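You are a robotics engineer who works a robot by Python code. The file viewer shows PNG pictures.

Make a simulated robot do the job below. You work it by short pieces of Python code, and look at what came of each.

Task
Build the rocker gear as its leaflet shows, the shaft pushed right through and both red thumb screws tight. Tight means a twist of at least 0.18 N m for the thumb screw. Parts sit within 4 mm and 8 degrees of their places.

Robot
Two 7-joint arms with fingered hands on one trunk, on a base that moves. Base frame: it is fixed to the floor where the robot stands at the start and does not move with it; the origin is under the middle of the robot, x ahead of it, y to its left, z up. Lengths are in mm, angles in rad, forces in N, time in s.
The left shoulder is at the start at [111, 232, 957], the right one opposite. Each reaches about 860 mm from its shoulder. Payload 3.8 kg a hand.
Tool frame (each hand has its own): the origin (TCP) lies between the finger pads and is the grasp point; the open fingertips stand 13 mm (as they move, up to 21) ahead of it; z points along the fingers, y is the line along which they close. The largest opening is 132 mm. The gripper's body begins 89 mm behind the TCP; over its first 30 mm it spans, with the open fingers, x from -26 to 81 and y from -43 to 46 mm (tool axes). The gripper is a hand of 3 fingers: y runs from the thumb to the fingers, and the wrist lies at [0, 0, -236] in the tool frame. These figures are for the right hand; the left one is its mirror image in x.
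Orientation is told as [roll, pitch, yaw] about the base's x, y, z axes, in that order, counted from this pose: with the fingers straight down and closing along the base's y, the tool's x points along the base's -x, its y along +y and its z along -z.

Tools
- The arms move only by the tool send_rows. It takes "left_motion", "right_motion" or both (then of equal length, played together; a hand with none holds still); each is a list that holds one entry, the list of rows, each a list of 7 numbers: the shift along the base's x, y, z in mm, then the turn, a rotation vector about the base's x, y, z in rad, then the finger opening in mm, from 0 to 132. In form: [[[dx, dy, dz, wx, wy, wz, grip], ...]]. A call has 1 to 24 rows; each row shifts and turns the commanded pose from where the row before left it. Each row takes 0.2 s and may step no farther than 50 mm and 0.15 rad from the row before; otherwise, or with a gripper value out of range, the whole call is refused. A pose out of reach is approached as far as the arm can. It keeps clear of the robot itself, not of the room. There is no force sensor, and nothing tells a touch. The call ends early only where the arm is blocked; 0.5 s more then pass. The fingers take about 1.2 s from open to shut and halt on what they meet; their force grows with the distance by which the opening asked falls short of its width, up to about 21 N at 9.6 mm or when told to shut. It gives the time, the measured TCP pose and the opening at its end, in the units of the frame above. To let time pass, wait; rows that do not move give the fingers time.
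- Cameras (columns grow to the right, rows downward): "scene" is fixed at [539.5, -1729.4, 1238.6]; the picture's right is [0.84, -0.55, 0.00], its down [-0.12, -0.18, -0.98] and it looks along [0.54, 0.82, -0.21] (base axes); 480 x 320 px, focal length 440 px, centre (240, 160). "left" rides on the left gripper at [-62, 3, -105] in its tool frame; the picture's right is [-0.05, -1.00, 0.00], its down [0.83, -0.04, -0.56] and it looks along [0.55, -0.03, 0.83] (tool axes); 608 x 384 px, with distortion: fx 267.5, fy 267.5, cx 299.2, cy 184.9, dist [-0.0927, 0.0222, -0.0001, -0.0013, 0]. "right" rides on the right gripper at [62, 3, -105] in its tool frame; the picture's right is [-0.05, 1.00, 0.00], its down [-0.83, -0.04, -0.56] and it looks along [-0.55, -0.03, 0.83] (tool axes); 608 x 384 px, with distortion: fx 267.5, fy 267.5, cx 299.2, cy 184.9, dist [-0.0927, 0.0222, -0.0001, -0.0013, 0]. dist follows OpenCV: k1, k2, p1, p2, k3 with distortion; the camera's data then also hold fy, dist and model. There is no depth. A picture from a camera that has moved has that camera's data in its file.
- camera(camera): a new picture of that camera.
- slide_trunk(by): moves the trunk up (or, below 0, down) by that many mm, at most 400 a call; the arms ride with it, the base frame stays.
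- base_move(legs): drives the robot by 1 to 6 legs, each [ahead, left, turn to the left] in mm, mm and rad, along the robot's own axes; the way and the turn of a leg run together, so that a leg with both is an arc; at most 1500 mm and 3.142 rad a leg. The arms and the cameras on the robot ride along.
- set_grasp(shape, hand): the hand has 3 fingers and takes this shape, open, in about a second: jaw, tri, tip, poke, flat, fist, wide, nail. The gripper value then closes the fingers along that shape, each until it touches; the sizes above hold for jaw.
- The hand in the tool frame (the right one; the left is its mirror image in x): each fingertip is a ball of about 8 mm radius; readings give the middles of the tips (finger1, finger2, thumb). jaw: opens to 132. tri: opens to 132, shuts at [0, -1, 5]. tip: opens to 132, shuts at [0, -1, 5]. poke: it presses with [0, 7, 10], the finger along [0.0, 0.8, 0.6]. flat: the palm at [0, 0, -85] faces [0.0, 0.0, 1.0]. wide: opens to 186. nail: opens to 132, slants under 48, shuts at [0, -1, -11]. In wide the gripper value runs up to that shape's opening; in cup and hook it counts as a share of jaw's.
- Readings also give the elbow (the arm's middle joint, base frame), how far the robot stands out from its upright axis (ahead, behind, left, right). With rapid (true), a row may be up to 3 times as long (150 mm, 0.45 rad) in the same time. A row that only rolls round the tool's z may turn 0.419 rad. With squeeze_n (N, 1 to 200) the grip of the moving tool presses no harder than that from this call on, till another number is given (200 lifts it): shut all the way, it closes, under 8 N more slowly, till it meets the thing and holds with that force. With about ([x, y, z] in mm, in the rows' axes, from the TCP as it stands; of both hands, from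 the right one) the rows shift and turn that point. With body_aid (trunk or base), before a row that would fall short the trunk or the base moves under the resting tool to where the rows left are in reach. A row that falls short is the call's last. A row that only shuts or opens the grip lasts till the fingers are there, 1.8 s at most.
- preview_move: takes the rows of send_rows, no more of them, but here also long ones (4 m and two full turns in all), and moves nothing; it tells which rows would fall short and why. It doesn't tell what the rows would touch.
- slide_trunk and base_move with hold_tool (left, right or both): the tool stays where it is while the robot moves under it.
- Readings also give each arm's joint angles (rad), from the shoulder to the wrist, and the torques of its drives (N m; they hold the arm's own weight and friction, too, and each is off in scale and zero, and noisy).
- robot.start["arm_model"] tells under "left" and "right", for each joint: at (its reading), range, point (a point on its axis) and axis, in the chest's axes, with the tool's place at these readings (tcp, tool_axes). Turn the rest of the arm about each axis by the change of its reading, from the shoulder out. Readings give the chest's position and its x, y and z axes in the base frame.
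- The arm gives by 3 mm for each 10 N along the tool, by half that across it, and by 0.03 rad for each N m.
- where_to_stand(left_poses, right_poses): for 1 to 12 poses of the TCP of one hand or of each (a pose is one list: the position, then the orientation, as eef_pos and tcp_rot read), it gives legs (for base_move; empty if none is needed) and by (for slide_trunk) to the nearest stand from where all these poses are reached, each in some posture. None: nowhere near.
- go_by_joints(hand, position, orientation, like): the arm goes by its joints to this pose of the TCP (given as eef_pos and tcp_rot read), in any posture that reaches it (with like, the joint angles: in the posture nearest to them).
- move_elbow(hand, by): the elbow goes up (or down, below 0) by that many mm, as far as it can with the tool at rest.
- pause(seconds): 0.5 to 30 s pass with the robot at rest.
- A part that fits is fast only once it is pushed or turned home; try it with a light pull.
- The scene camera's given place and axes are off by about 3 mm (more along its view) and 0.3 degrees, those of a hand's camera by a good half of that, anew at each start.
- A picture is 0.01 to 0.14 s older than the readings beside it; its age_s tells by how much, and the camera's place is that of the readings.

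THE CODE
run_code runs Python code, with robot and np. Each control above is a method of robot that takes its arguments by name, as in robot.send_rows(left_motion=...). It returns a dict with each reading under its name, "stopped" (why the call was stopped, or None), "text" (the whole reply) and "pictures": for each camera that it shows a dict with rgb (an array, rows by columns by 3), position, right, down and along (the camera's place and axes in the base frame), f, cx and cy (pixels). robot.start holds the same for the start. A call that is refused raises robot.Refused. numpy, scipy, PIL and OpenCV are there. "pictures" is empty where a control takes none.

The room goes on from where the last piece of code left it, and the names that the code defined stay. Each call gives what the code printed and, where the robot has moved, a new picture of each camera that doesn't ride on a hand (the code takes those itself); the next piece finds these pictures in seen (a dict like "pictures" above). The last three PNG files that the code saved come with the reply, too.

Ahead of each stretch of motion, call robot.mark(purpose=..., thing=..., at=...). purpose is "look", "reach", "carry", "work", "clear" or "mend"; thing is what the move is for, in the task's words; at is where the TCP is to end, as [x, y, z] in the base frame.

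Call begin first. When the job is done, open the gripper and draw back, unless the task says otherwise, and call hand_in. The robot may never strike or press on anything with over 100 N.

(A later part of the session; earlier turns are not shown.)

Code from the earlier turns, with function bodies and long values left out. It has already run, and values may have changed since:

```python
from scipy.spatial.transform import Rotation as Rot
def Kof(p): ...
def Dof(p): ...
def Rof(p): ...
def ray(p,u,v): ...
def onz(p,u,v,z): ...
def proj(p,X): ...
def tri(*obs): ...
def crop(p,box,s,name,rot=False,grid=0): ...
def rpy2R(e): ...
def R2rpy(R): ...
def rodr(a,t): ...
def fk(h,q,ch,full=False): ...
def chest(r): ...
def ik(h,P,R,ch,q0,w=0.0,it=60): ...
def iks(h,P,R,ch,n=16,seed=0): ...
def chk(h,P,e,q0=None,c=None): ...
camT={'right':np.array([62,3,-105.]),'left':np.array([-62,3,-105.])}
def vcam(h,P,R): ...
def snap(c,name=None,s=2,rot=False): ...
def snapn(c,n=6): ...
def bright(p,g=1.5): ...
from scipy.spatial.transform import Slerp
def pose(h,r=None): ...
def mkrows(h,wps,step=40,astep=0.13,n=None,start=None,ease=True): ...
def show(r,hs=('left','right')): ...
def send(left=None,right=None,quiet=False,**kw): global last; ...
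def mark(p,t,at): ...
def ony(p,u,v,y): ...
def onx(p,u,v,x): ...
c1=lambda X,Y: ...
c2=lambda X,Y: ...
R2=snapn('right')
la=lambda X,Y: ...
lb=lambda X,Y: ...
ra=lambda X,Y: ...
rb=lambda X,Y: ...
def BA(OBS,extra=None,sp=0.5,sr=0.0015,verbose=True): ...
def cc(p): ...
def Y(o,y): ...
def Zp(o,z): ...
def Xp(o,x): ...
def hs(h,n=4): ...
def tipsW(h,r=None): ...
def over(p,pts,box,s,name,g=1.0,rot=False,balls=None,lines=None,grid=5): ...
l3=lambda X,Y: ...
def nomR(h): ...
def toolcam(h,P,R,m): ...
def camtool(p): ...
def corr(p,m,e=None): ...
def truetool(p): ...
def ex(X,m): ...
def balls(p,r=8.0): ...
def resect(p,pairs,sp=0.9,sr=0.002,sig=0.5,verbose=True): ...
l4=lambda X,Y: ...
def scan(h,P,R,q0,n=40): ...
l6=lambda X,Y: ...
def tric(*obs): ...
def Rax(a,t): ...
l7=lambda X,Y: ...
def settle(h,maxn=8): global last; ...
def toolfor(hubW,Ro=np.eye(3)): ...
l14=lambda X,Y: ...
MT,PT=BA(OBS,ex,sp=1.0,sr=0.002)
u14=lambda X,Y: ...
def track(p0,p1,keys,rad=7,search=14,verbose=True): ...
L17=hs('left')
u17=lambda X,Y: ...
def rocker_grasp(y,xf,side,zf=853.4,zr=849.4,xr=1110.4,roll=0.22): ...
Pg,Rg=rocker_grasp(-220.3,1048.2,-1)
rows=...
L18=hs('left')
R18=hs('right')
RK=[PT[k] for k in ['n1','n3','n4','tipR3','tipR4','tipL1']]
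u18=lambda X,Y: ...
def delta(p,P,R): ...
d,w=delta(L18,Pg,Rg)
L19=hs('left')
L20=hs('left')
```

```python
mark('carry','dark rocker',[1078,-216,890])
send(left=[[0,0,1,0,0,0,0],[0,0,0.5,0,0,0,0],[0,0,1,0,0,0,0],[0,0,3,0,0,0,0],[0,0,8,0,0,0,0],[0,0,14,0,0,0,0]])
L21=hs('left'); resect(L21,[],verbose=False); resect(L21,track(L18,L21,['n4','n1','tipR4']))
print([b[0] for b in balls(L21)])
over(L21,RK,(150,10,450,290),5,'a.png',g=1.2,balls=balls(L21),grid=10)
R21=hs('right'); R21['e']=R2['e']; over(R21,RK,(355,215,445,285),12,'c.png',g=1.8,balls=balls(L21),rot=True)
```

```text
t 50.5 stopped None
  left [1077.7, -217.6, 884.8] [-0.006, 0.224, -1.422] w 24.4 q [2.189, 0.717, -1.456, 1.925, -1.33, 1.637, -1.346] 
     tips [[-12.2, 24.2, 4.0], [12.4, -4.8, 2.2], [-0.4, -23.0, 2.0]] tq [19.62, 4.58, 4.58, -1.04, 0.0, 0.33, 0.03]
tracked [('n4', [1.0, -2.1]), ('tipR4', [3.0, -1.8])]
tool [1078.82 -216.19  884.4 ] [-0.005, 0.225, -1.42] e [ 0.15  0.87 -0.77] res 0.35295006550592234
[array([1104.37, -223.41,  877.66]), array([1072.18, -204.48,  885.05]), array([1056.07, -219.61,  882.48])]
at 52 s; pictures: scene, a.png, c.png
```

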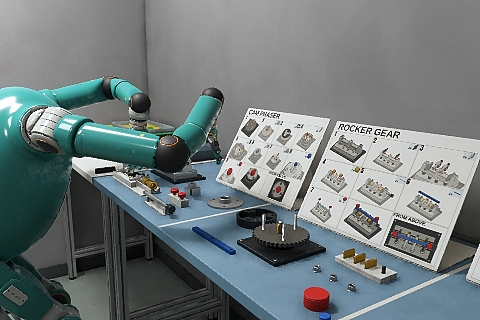

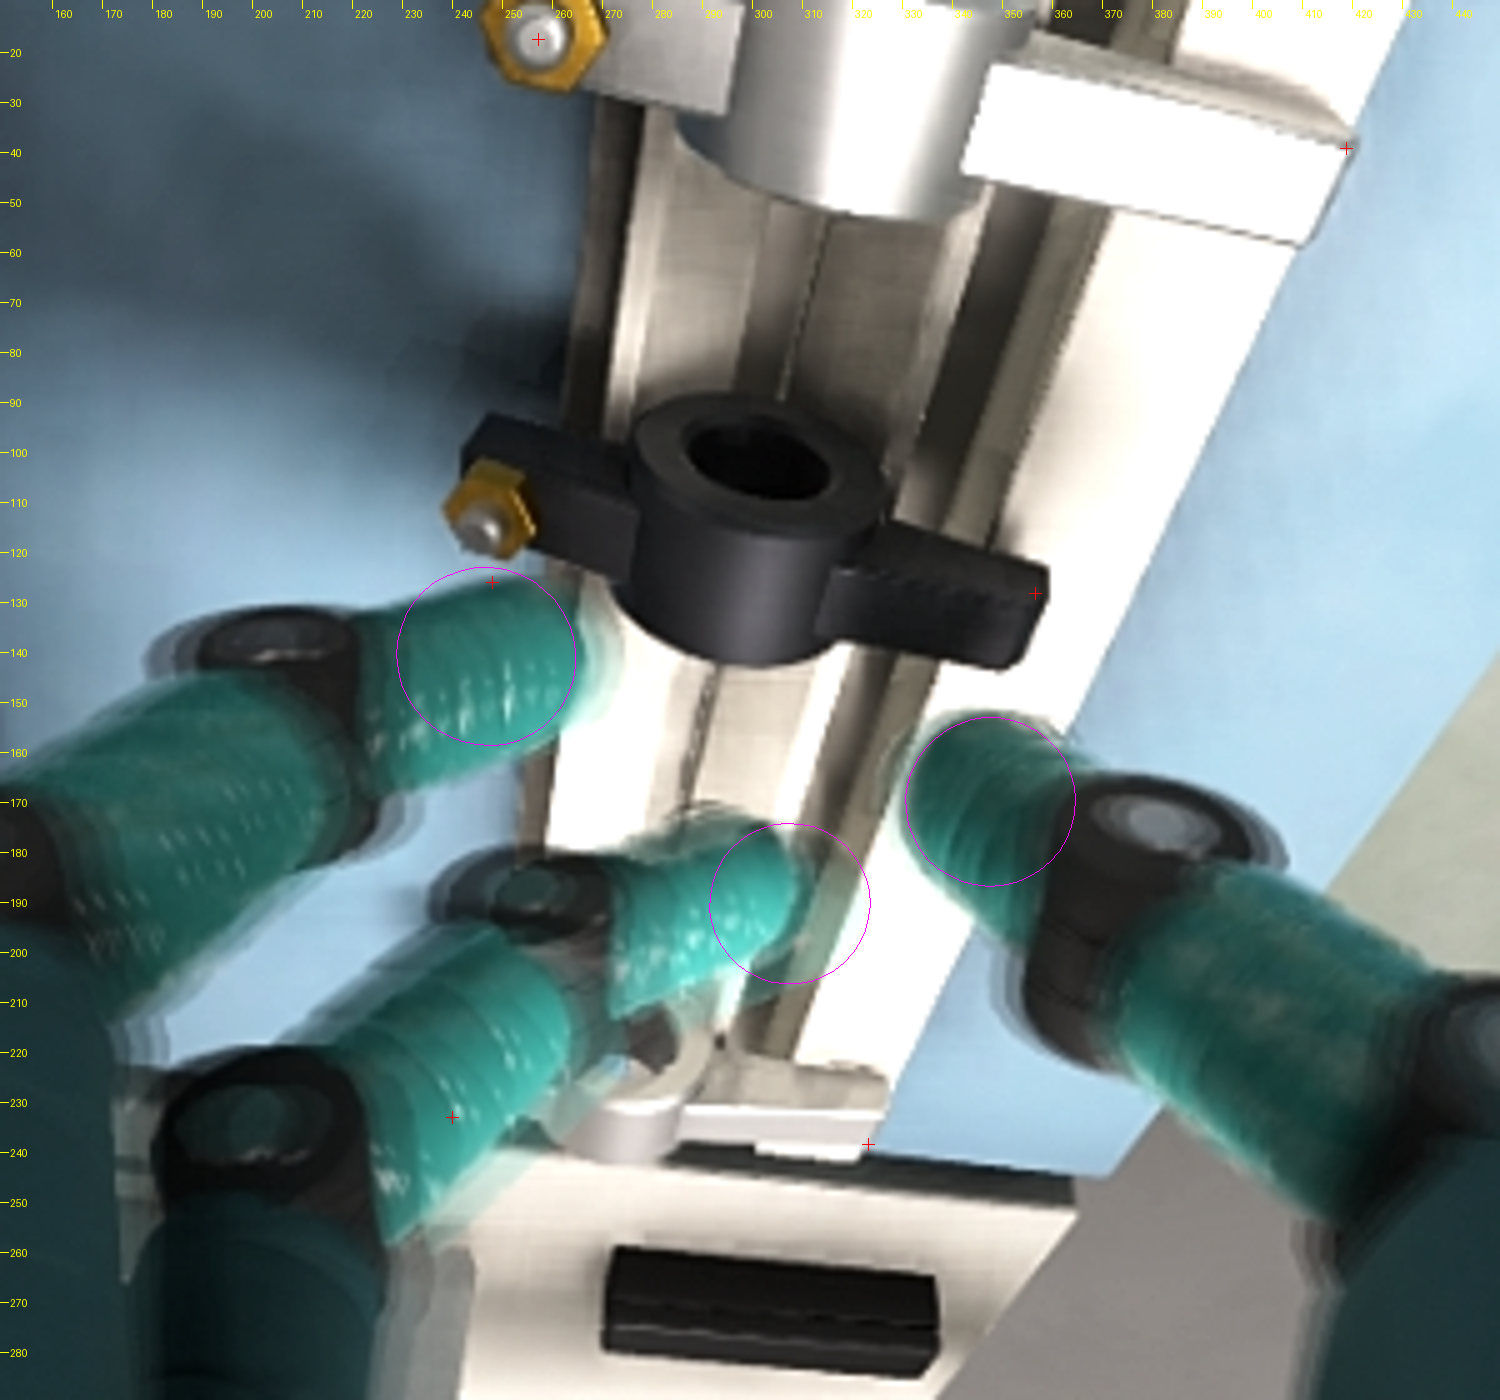

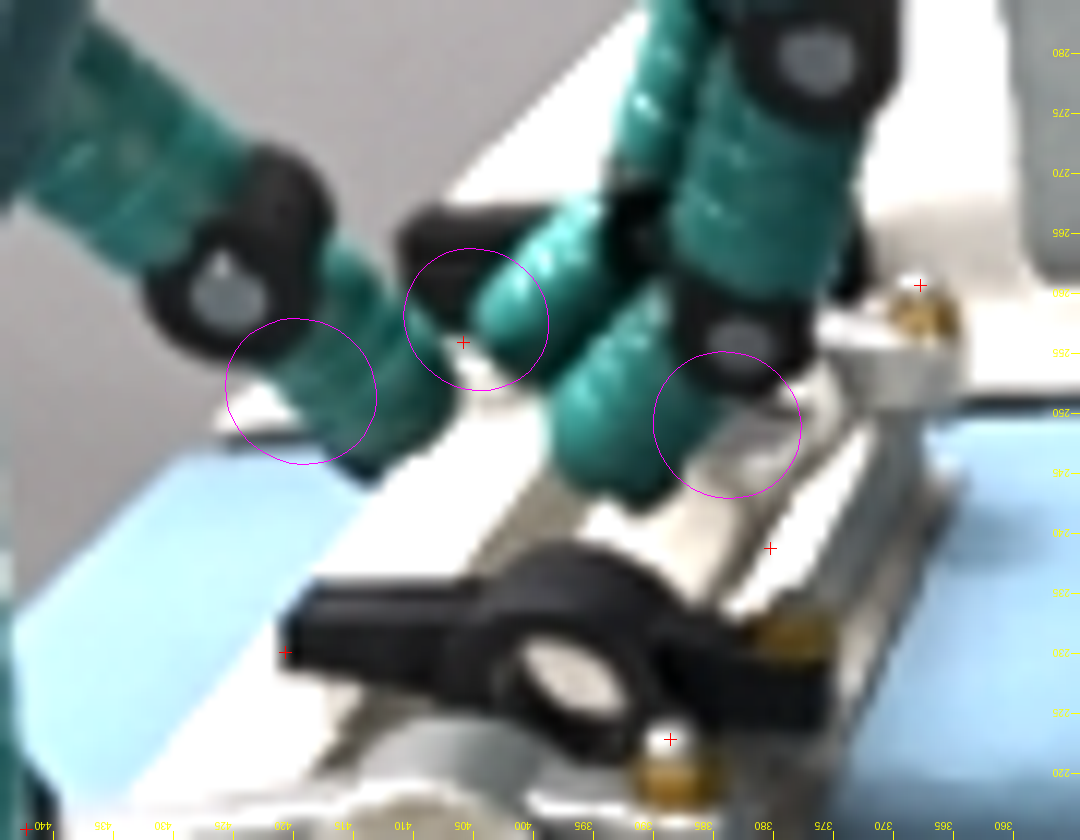

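```python
L21=hs('left'); resect(L21,[],verbose=False); resect(L21,track(L18,L21,['n4','n1','tipR4']))
R21=hs('right'); R21['e']=R2['e']
v18=lambda X,Y:(L21,150+X/5,10+Y/5); vr=lambda X,Y:(R21,355+(1080-X)/12,215+(840-Y)/12)
print('nose bottom',tric(v18(1047,567),vr(281,668)))
for y in (-227,-228.5): print(y,'nose',Y(v18(1047,567),y),Y(vr(281,668),y),'tail',Y(v18(490,415),y),Y(vr(826,728),y),'nut',Y(v18(481,529),y+4.3),'bore',Y(v18(759,461),y-3.8))
over(L21,RK,(220,70,380,170),9,'a.png',g=2.0,grid=10)
```

```text
tracked [('n4', [1.0, -1.7]), ('tipR4', [3.1, -1.5])]
tool [1078.81 -216.28  884.3 ] [-0.005, 0.225, -1.42] e [ 0.23  0.77 -0.87] res 0.3800969083511063
nose bottom (array([1048.96, -228.03,  852.97]), [0.3, 0.3])
-227 nose [1047.91 -227.    851.1 ] [1048.86 -227.    852.53] tail [1109.51 -227.    840.69] [1110.44 -227.    842.2 ] nut [1107.95 -222.7   856.16] bore [1080.69 -230.8   847.09]
-228.5 nose [1048.88 -228.5   853.6 ] [1049.53 -228.5   853.16] tail [1109.23 -228.5   843.4 ] [1110.85 -228.5   842.88] nut [1107.72 -224.2   858.42] bore [1081.01 -232.3   849.81]
at 52 s; pictures: a.png
```

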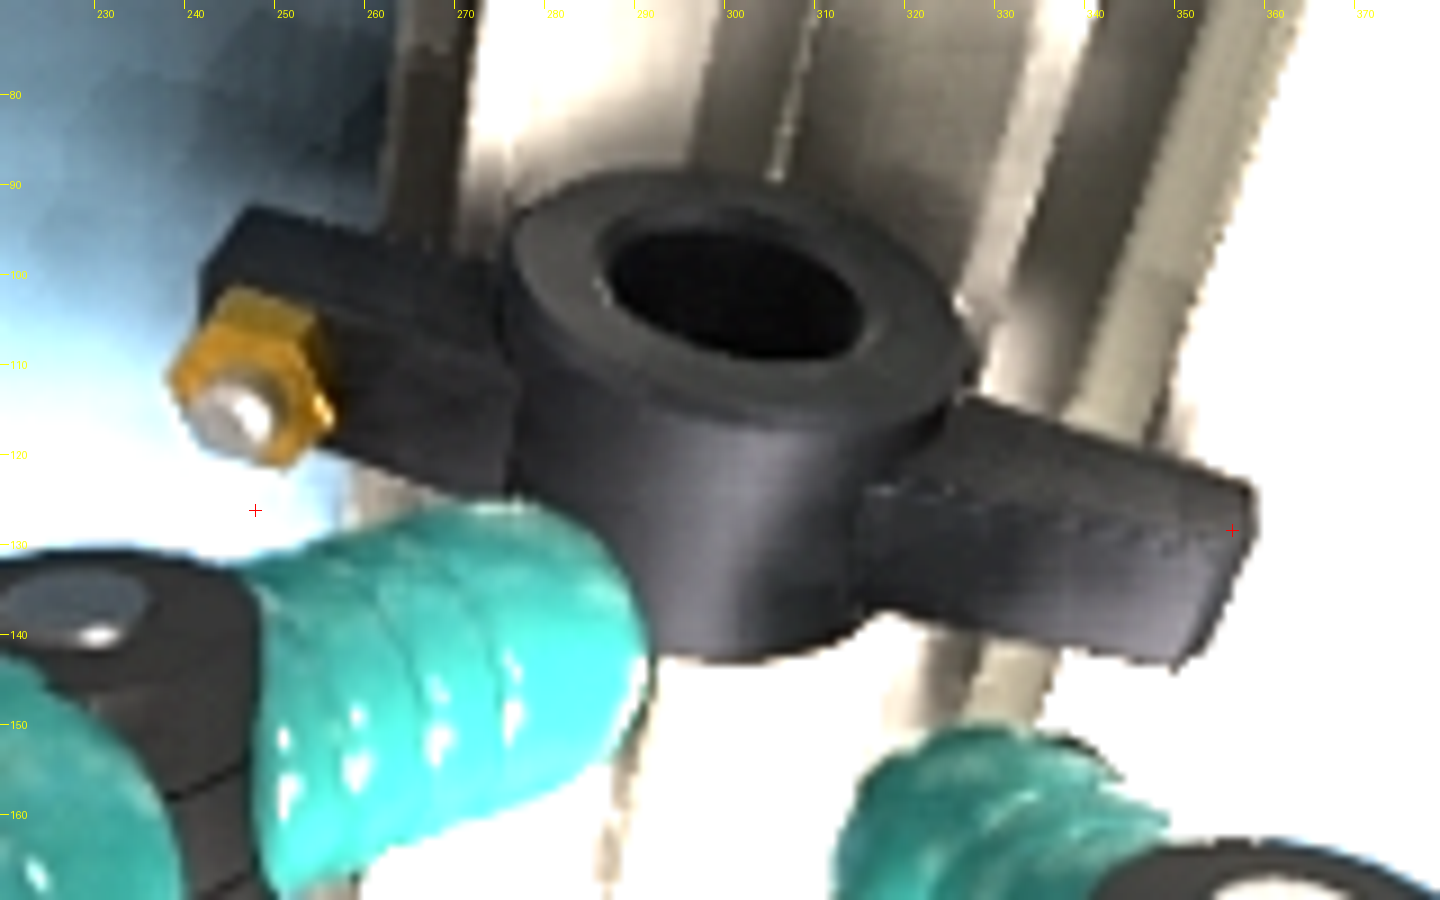

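```python
Pg,Rg=rocker_grasp(-223.5,1048.4,-1,zf=856.2,zr=845.4,xr=1110.2,roll=0.31); print(Pg,R2rpy(Rg))
rows=mkrows('left',[(Pg+[0,0,24],Rg,74),(Pg+[0,0,22],Rg,74),(Pg+[0,0,17],Rg,74),(Pg+[0,0,8],Rg,74),(Pg+[0,0,0.5],Rg,74)],start=truetool(L21),ease=False,step=1e9,astep=1e9)
def wprows(h,wps,start):
    P,R=start; rows=[]
    for Pn,Rn,g in wps:
        rows.append([*map(float,np.array(Pn)-P),*map(float,Rot.from_matrix(Rn@R.T).as_rotvec()),float(g)]); P,R=np.array(Pn,float),Rn
    return rows
P0,R0_=truetool(L21); Rm=Slerp([0,1],Rot.from_matrix([R0_,Rg]))([0.33,0.66]).as_matrix()
rows=wprows('left',[(P0+[0,-1,-1],Rm[0],74),(Pg+[0,0,23],Rm[1],74),(Pg+[0,0,20],Rg,74),(Pg+[0,0,15],Rg,74),(Pg+[0,0,7],Rg,74),(Pg+[0,0,0.5],Rg,74)],(P0,R0_))
mark('mend','dark rocker',Pg)
send(left=rows)
L22=hs('left'); resect(L22,[],verbose=False); resect(L22,track(L19,L22,['n4','n1','tipR4','tipL1']))
print([b[0] for b in balls(L22)]); print(delta(L22,Pg,Rg))
over(L22,RK,(150,10,450,290),5,'a.png',g=1.5,balls=balls(L22),grid=10)
```

```text
[1079.17 -219.32  857.25] [-0.08  0.32 -1.45]
t 53.0 stopped None
  left [1078.0, -220.0, 859.2] [-0.087, 0.322, -1.441] w 72.7 q [2.147, 0.627, -1.501, 1.801, -1.304, 1.686, -1.398] 
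     tips [[-12.0, 44.1, 4.9], [12.2, 43.8, 5.3], [0.0, -45.6, 3.7]] tq [19.1, 4.79, 4.47, -0.48, -0.07, 0.21, 0.07]
tracked [('n4', [3.6, -2.9]), ('tipR4', [2.6, -2.8]), ('tipL1', [3.9, -5.1])]
tool [1079.08 -218.92  859.84] [-0.087, 0.325, -1.446] e [1.53 0.34 2.09] res 2.1650726856747724
[array([1123.31, -222.03,  847.75]), array([1120.12, -199.2 ,  855.12]), array([1033.69, -224.69,  860.1 ])]
(array([ 0.1 , -0.4 , -2.59]), array([ 0., -0., -0.]))
at 53 s; pictures: scene, a.png
```

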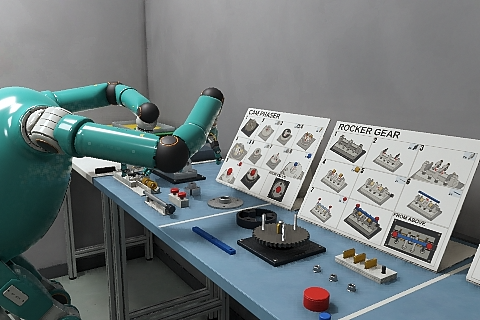

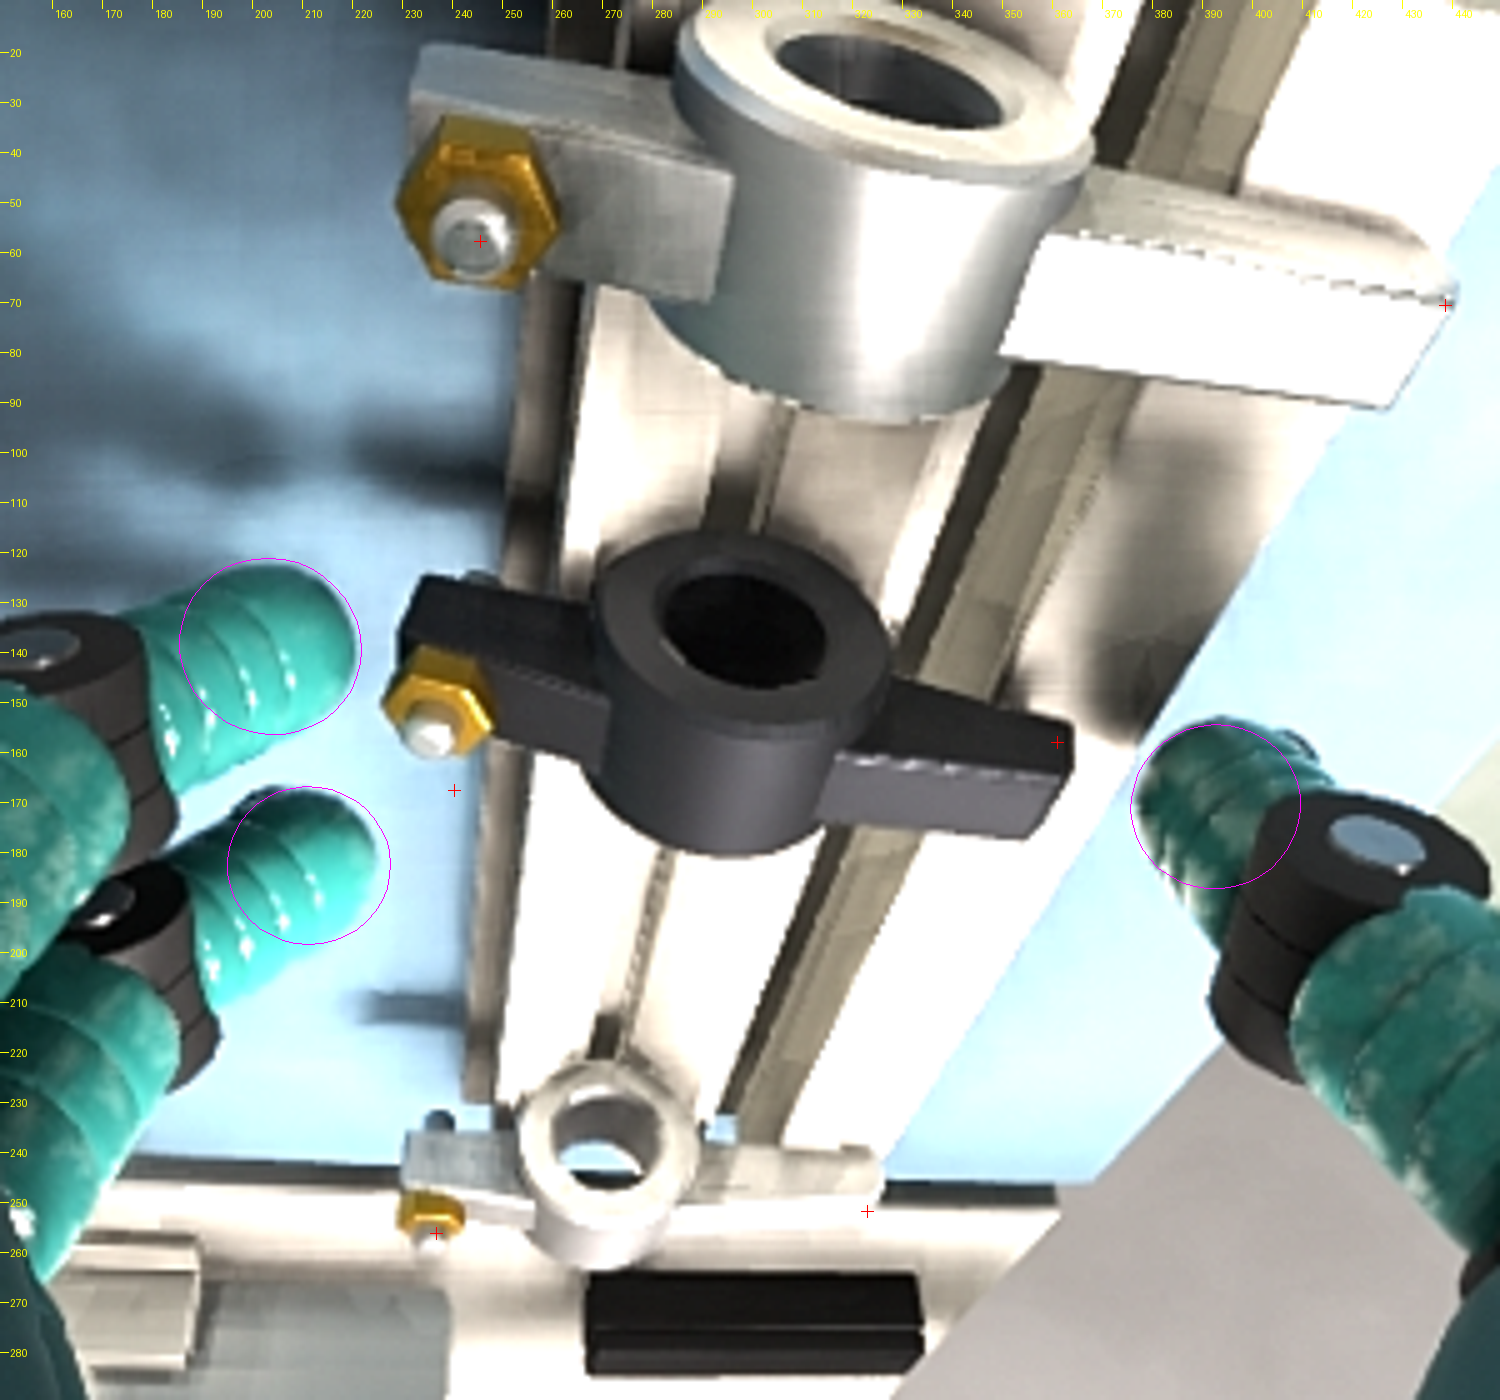

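```python
resect(L22,[(PT['n4'],u18(471,245)),(PT['n1'],u18(431,1243)),(PT['tipR4'],u18(1448,300))])
print([b[0] for b in balls(L22)]); print(delta(L22,Pg,Rg))
print('nose bottom',tric((L22,*u18(1073,724)),vr(281,668)),tric((L22,*u18(1073,724)),v18(1047,567)),'tail',tric((L22,*u18(424,577)),vr(826,728)))
R22=hs('right'); R22['e']=R2['e']; over(R22,RK,(355,205,445,275),12,'c.png',g=1.8,balls=balls(L22),rot=True)
```

```text
tool [1078.46 -218.49  858.58] [-0.089, 0.32, -1.445] e [0.92 0.77 0.83] res 1.1957515445604088
[array([1122.69, -221.6 ,  846.46]), array([1119.46, -198.73,  853.72]), array([1033.08, -224.33,  858.93])]
(array([ 0.72, -0.83, -1.34]), array([ 0.01, -0.01, -0.  ]))
nose bottom (array([1048.67, -227.7 ,  852.93]), [0.5, 0.5]) (array([1049.11, -229.01,  854.36]), [0.1, 0.1]) tail (array([1109.98, -227.39,  842.03]), [0.6, 0.6])
at 53 s; pictures: c.png
```

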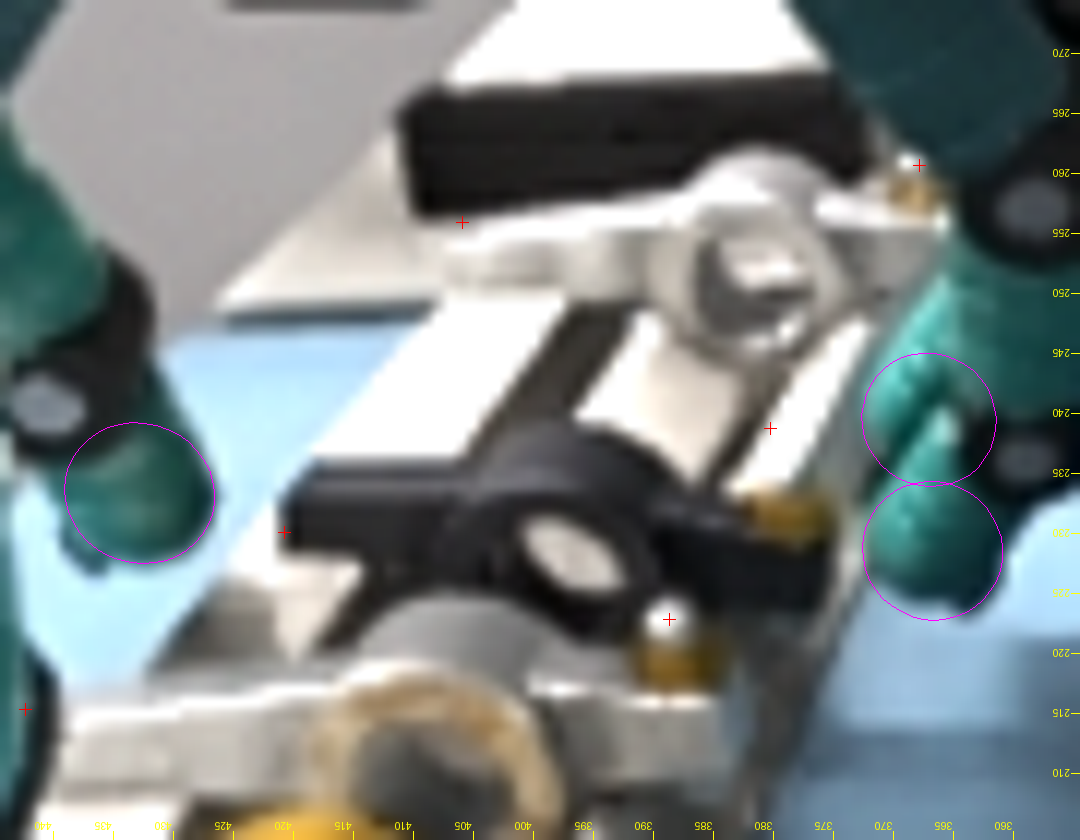

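```python
send(left=[[0.5,-0.5,-1.8,0,-0.008,0,66],[0,0,0,0,0,0,0]],squeeze_n=10,quiet=True)
settle('left')
L23=hs('left'); resect(L23,[],verbose=False); resect(L23,track(L22,L23,['n4','n1','tipR4']))
print([b[0] for b in balls(L23)])
over(L23,RK,(150,10,450,290),5,'a.png',g=1.5,balls=balls(L23),grid=10)
```

```text
54.8 53.8 [[-12.0, 39.4, 5.3], [12.0, 24.2, 5.3], [0.5, -39.6, 3.8]]
    55.3 49.8 [[-12.0, 39.4, 5.3], [11.5, 17.1, 4.7], [0.5, -39.6, 3.8]]
    55.8 46.2 [[-12.0, 39.4, 5.3], [11.5, 9.2, 6.3], [0.5, -39.6, 3.8]]
    56.3 43.0 [[-12.3, 38.2, 5.7], [11.4, 4.2, 3.5], [0.2, -37.1, 4.1]]
    56.8 41.3 [[-12.3, 38.2, 5.7], [12.1, 2.3, 3.9], [-0.5, -36.1, 4.1]]
    57.3 41.3 [[-12.3, 38.2, 5.7], [12.1, 2.3, 3.9], [-0.5, -36.1, 4.1]]
tracked [('n4', [0.6, -2.7]), ('n1', [0.8, -1.4]), ('tipR4', [-1.2, -2.8])]
tool [1078.69 -219.23  856.1 ] [-0.08, 0.315, -1.443] e [-0.46 -0.18  1.5 ] res 0.3755717890293795
[array([1117.15, -223.34,  843.98]), array([1079.02, -206.32,  855.98]), array([1042.69, -223.98,  854.81])]
at 57 s; pictures: scene, a.png
```

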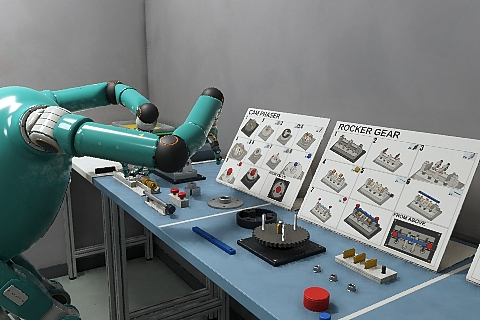

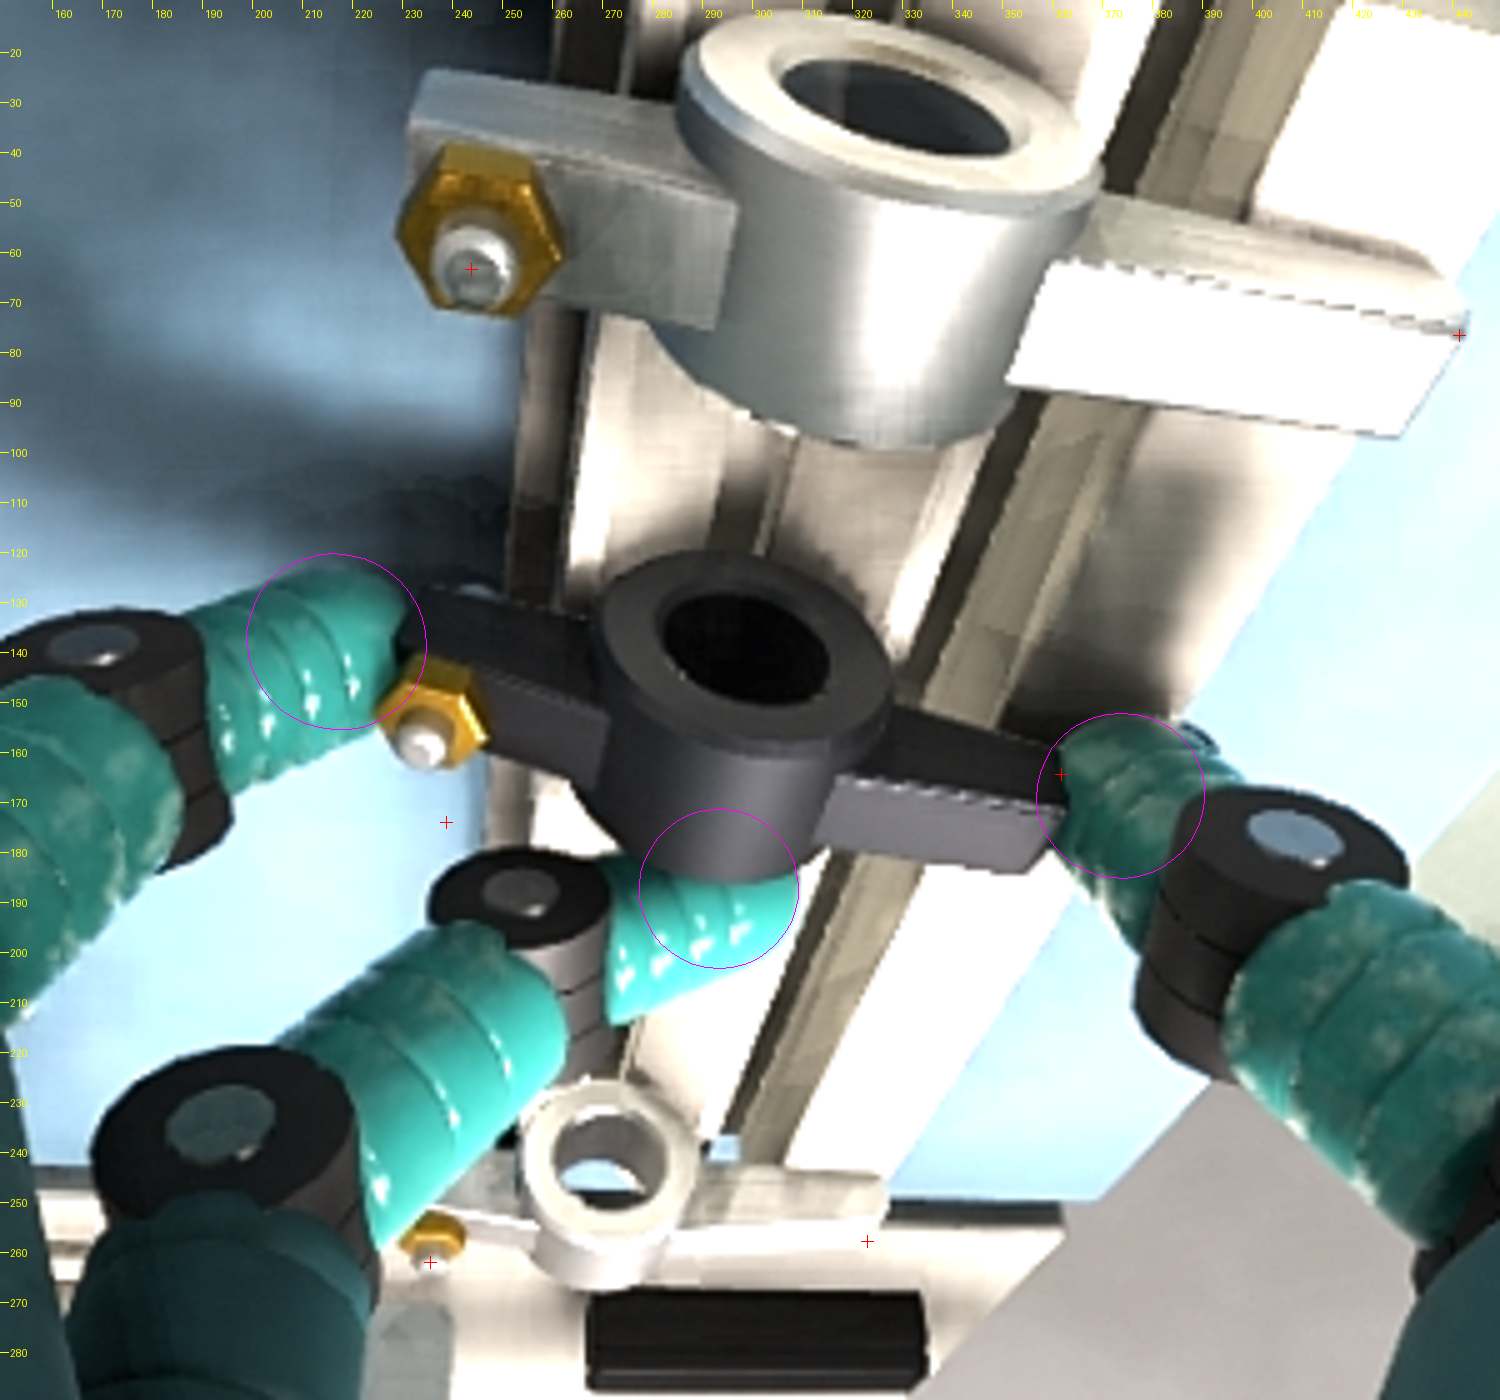

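```python
mark('carry','dark rocker',[1079,-219,900])
send(left=[[0,0,4,0,0,0,0],[0,0,8,0,0,0,0],[0,0,14,0,0,0,0],[0,0,18,0,0,0,0]])
L24=hs('left'); resect(L24,[]); R24=hs('right'); R24['e']=R2['e']
over(L24,RK,(150,10,450,290),5,'a.png',g=1.5,grid=10)
over(R24,RK,(355,225,445,295),12,'c.png',g=1.8,rot=True)
```

```text
t 58.6 stopped None
  left [1078.2, -220.0, 899.2] [-0.079, 0.316, -1.438] w 41.1 q [2.21, 0.653, -1.461, 1.799, -1.236, 1.73, -1.405] 
     tips [[-12.1, 39.3, 5.2], [12.4, 3.1, 3.4], [0.3, -34.7, 4.0]] tq [19.98, 5.68, 4.86, -1.24, 0.06, 0.47, 0.11]
tool [1078.79 -219.94  898.33] [-0.078, 0.316, -1.438] e [-0.24 -0.02  0.36] res 0
at 59 s; pictures: scene, a.png, c.png
```

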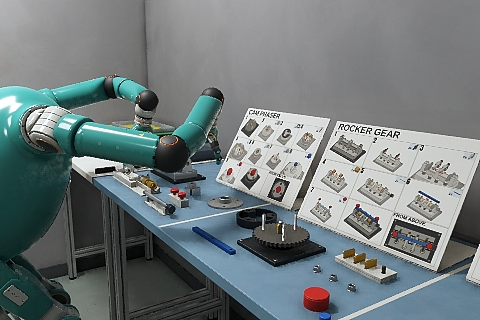

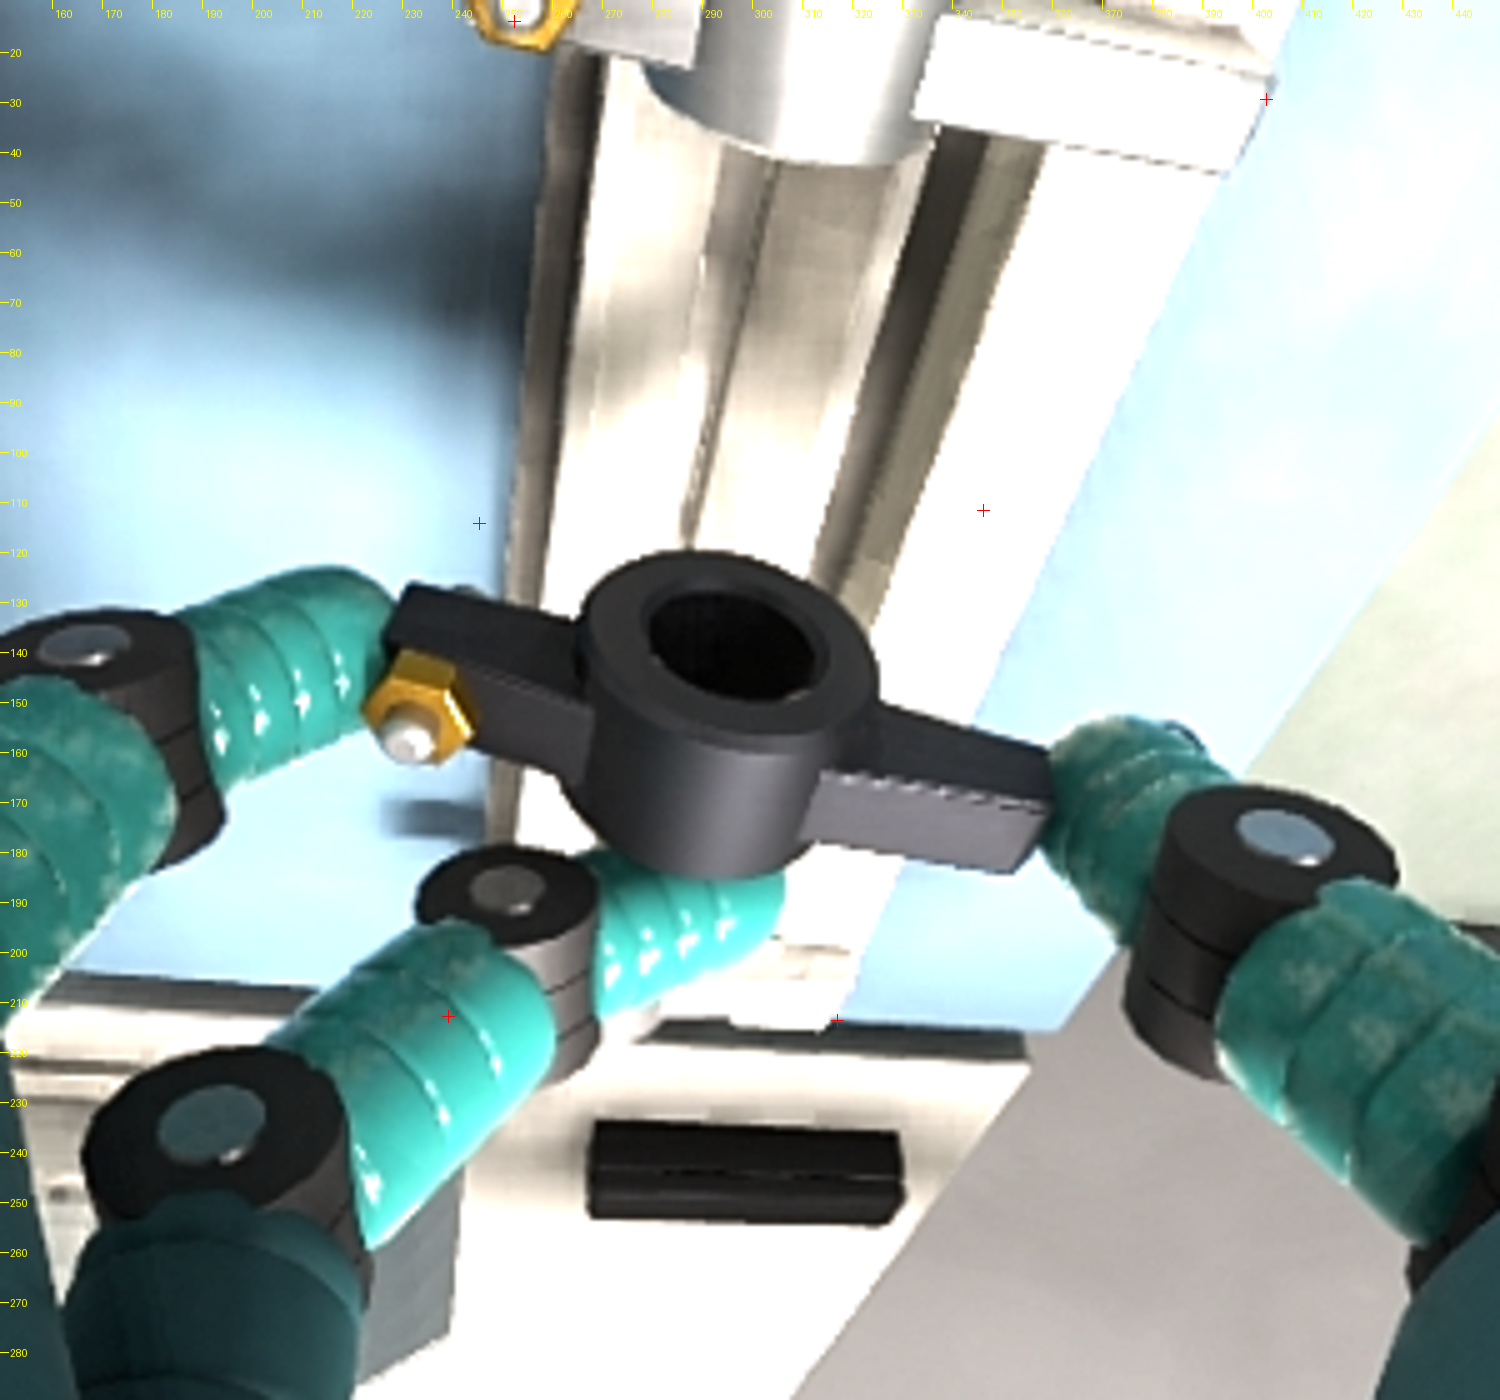

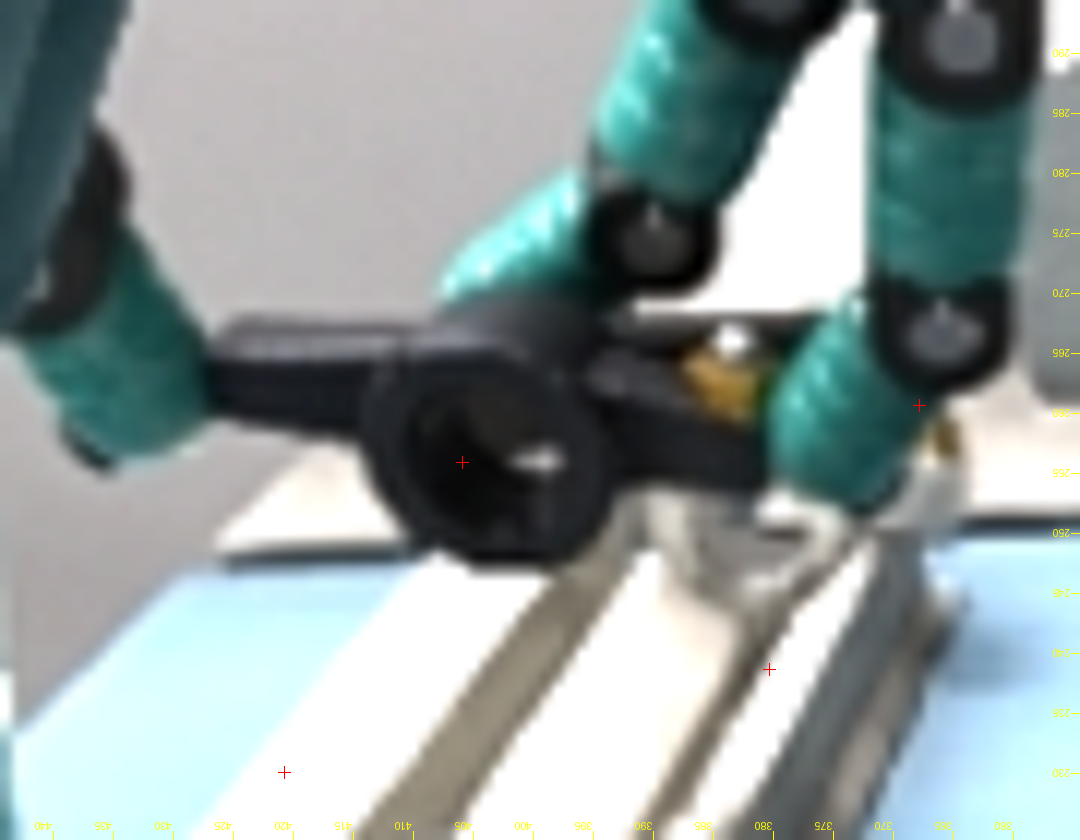

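```python
a=Y((L23,*u18(423,585)),-227.7); b=Y((L23,*u18(1062,748)),-227.8); n=Y((L23,*u18(421,750)),-223.5); c=Y((L23,*u18(746,652)),-231.4)
print(a,b,n,c)
pit=np.arctan2(b[2]-a[2],a[0]-b[0]); print(pit,np.arctan2(13.4,25.2)-np.arctan2(n[2]-848.3,n[0]-1080.8))
Pg,Rgr=truetool(L23); Robj=Rax('y',0.195); hub=np.array([1080.8+1.3,-223.5,848.3])
HT=Rgr.T@(hub-Pg); RT=Rgr.T@Robj
P,R=toolfor([1251.1,-262,906],Rax('y',0.01)); print(P,R2rpy(R))
rows=mkrows('left',[([1110,-224,935],None,0,28),([1215,-252,945],R,0,36),(P+[-3,0,22],R,0,25),(P,R,0,12)],start=truetool(L24))
print(robot.preview_move(left_motion=[rows])['text']); print('cam',P+R@camT['left'],'wrist',P+R@[0,0,-236], 'right wrist',pose('right')[0]+pose('right')[1]@[0,0,-236])
```

```text
[1109.91 -227.7   839.86] [1049.91 -227.8   852.95] [1108.53 -223.5   856.58] [1080.87 -231.4   848.53]
0.2148224754192857 0.1986469426644641
[1246.31 -257.73  913.04] [ 0.11  0.29 -1.39]
every row is in reach
left fingertips at the last pose, as now bent (base frame): [[1287.0, -262.0, 909.0], [1248.0, -245.0, 914.0], [1212.0, -262.0, 907.0]]
cam [1254.17 -346.84  995.96] wrist [1232.76 -327.63 1138.04] right wrist [1204.46 -562.79 1139.96]
at 59 s; pictures: scene
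```

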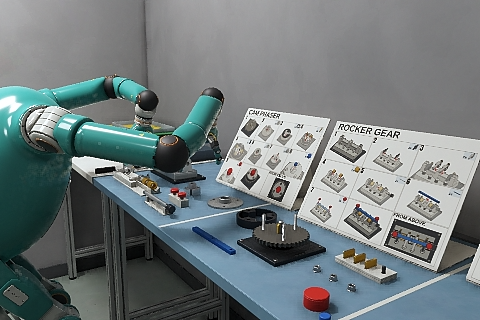

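```python
Robj=Rax('y',0.205); RT=Rgr.T@Robj
P,R=toolfor([1251.1,-262,906],Rax('y',0.01))
rows=mkrows('left',[([1110,-224,935],None,0,28),([1215,-252,945],R,0,36),(P+[-3,0,22],R,0,25),(P,R,0,12)],start=truetool(L24))
mark('carry','dark rocker',toolfor([1251.1,-268,888.3])[0])
send(left=rows)
L25=hs('left'); resect(L25,[]); R25=hs('right'); R25['e']=R2['e']
GK=['pin','v1','v2','v3','v4','midRB','midRF','midLB','midLF','lB','lF','pr2','pr3','pr4','rB','rF','scrFR','scrBR']; GP=[PT[k] for k in GK]
over(L25,GP,(130,0,490,300),4.2,'a.png',g=1.0,grid=10)
over(R25,GP,(220,210,330,310),11,'c.png',g=1.5,rot=True)
```

```text
t 60.8 stopped None
  left [1247.2, -257.8, 915.6] [0.12, 0.293, -1.38] w 41.1 q [2.29, 0.422, -1.587, 1.117, -1.414, 1.709, -1.843] 
     tips [[-12.1, 39.3, 5.2], [12.4, 3.1, 3.4], [0.3, -34.7, 4.0]] tq [23.84, 7.13, 4.52, -1.71, -0.37, 0.25, 0.03]
tool [1247.6  -256.95  914.57] [0.121, 0.289, -1.381] e [-0.17 -0.35  0.42] res 0
at 61 s; pictures: scene, a.png, c.png
```

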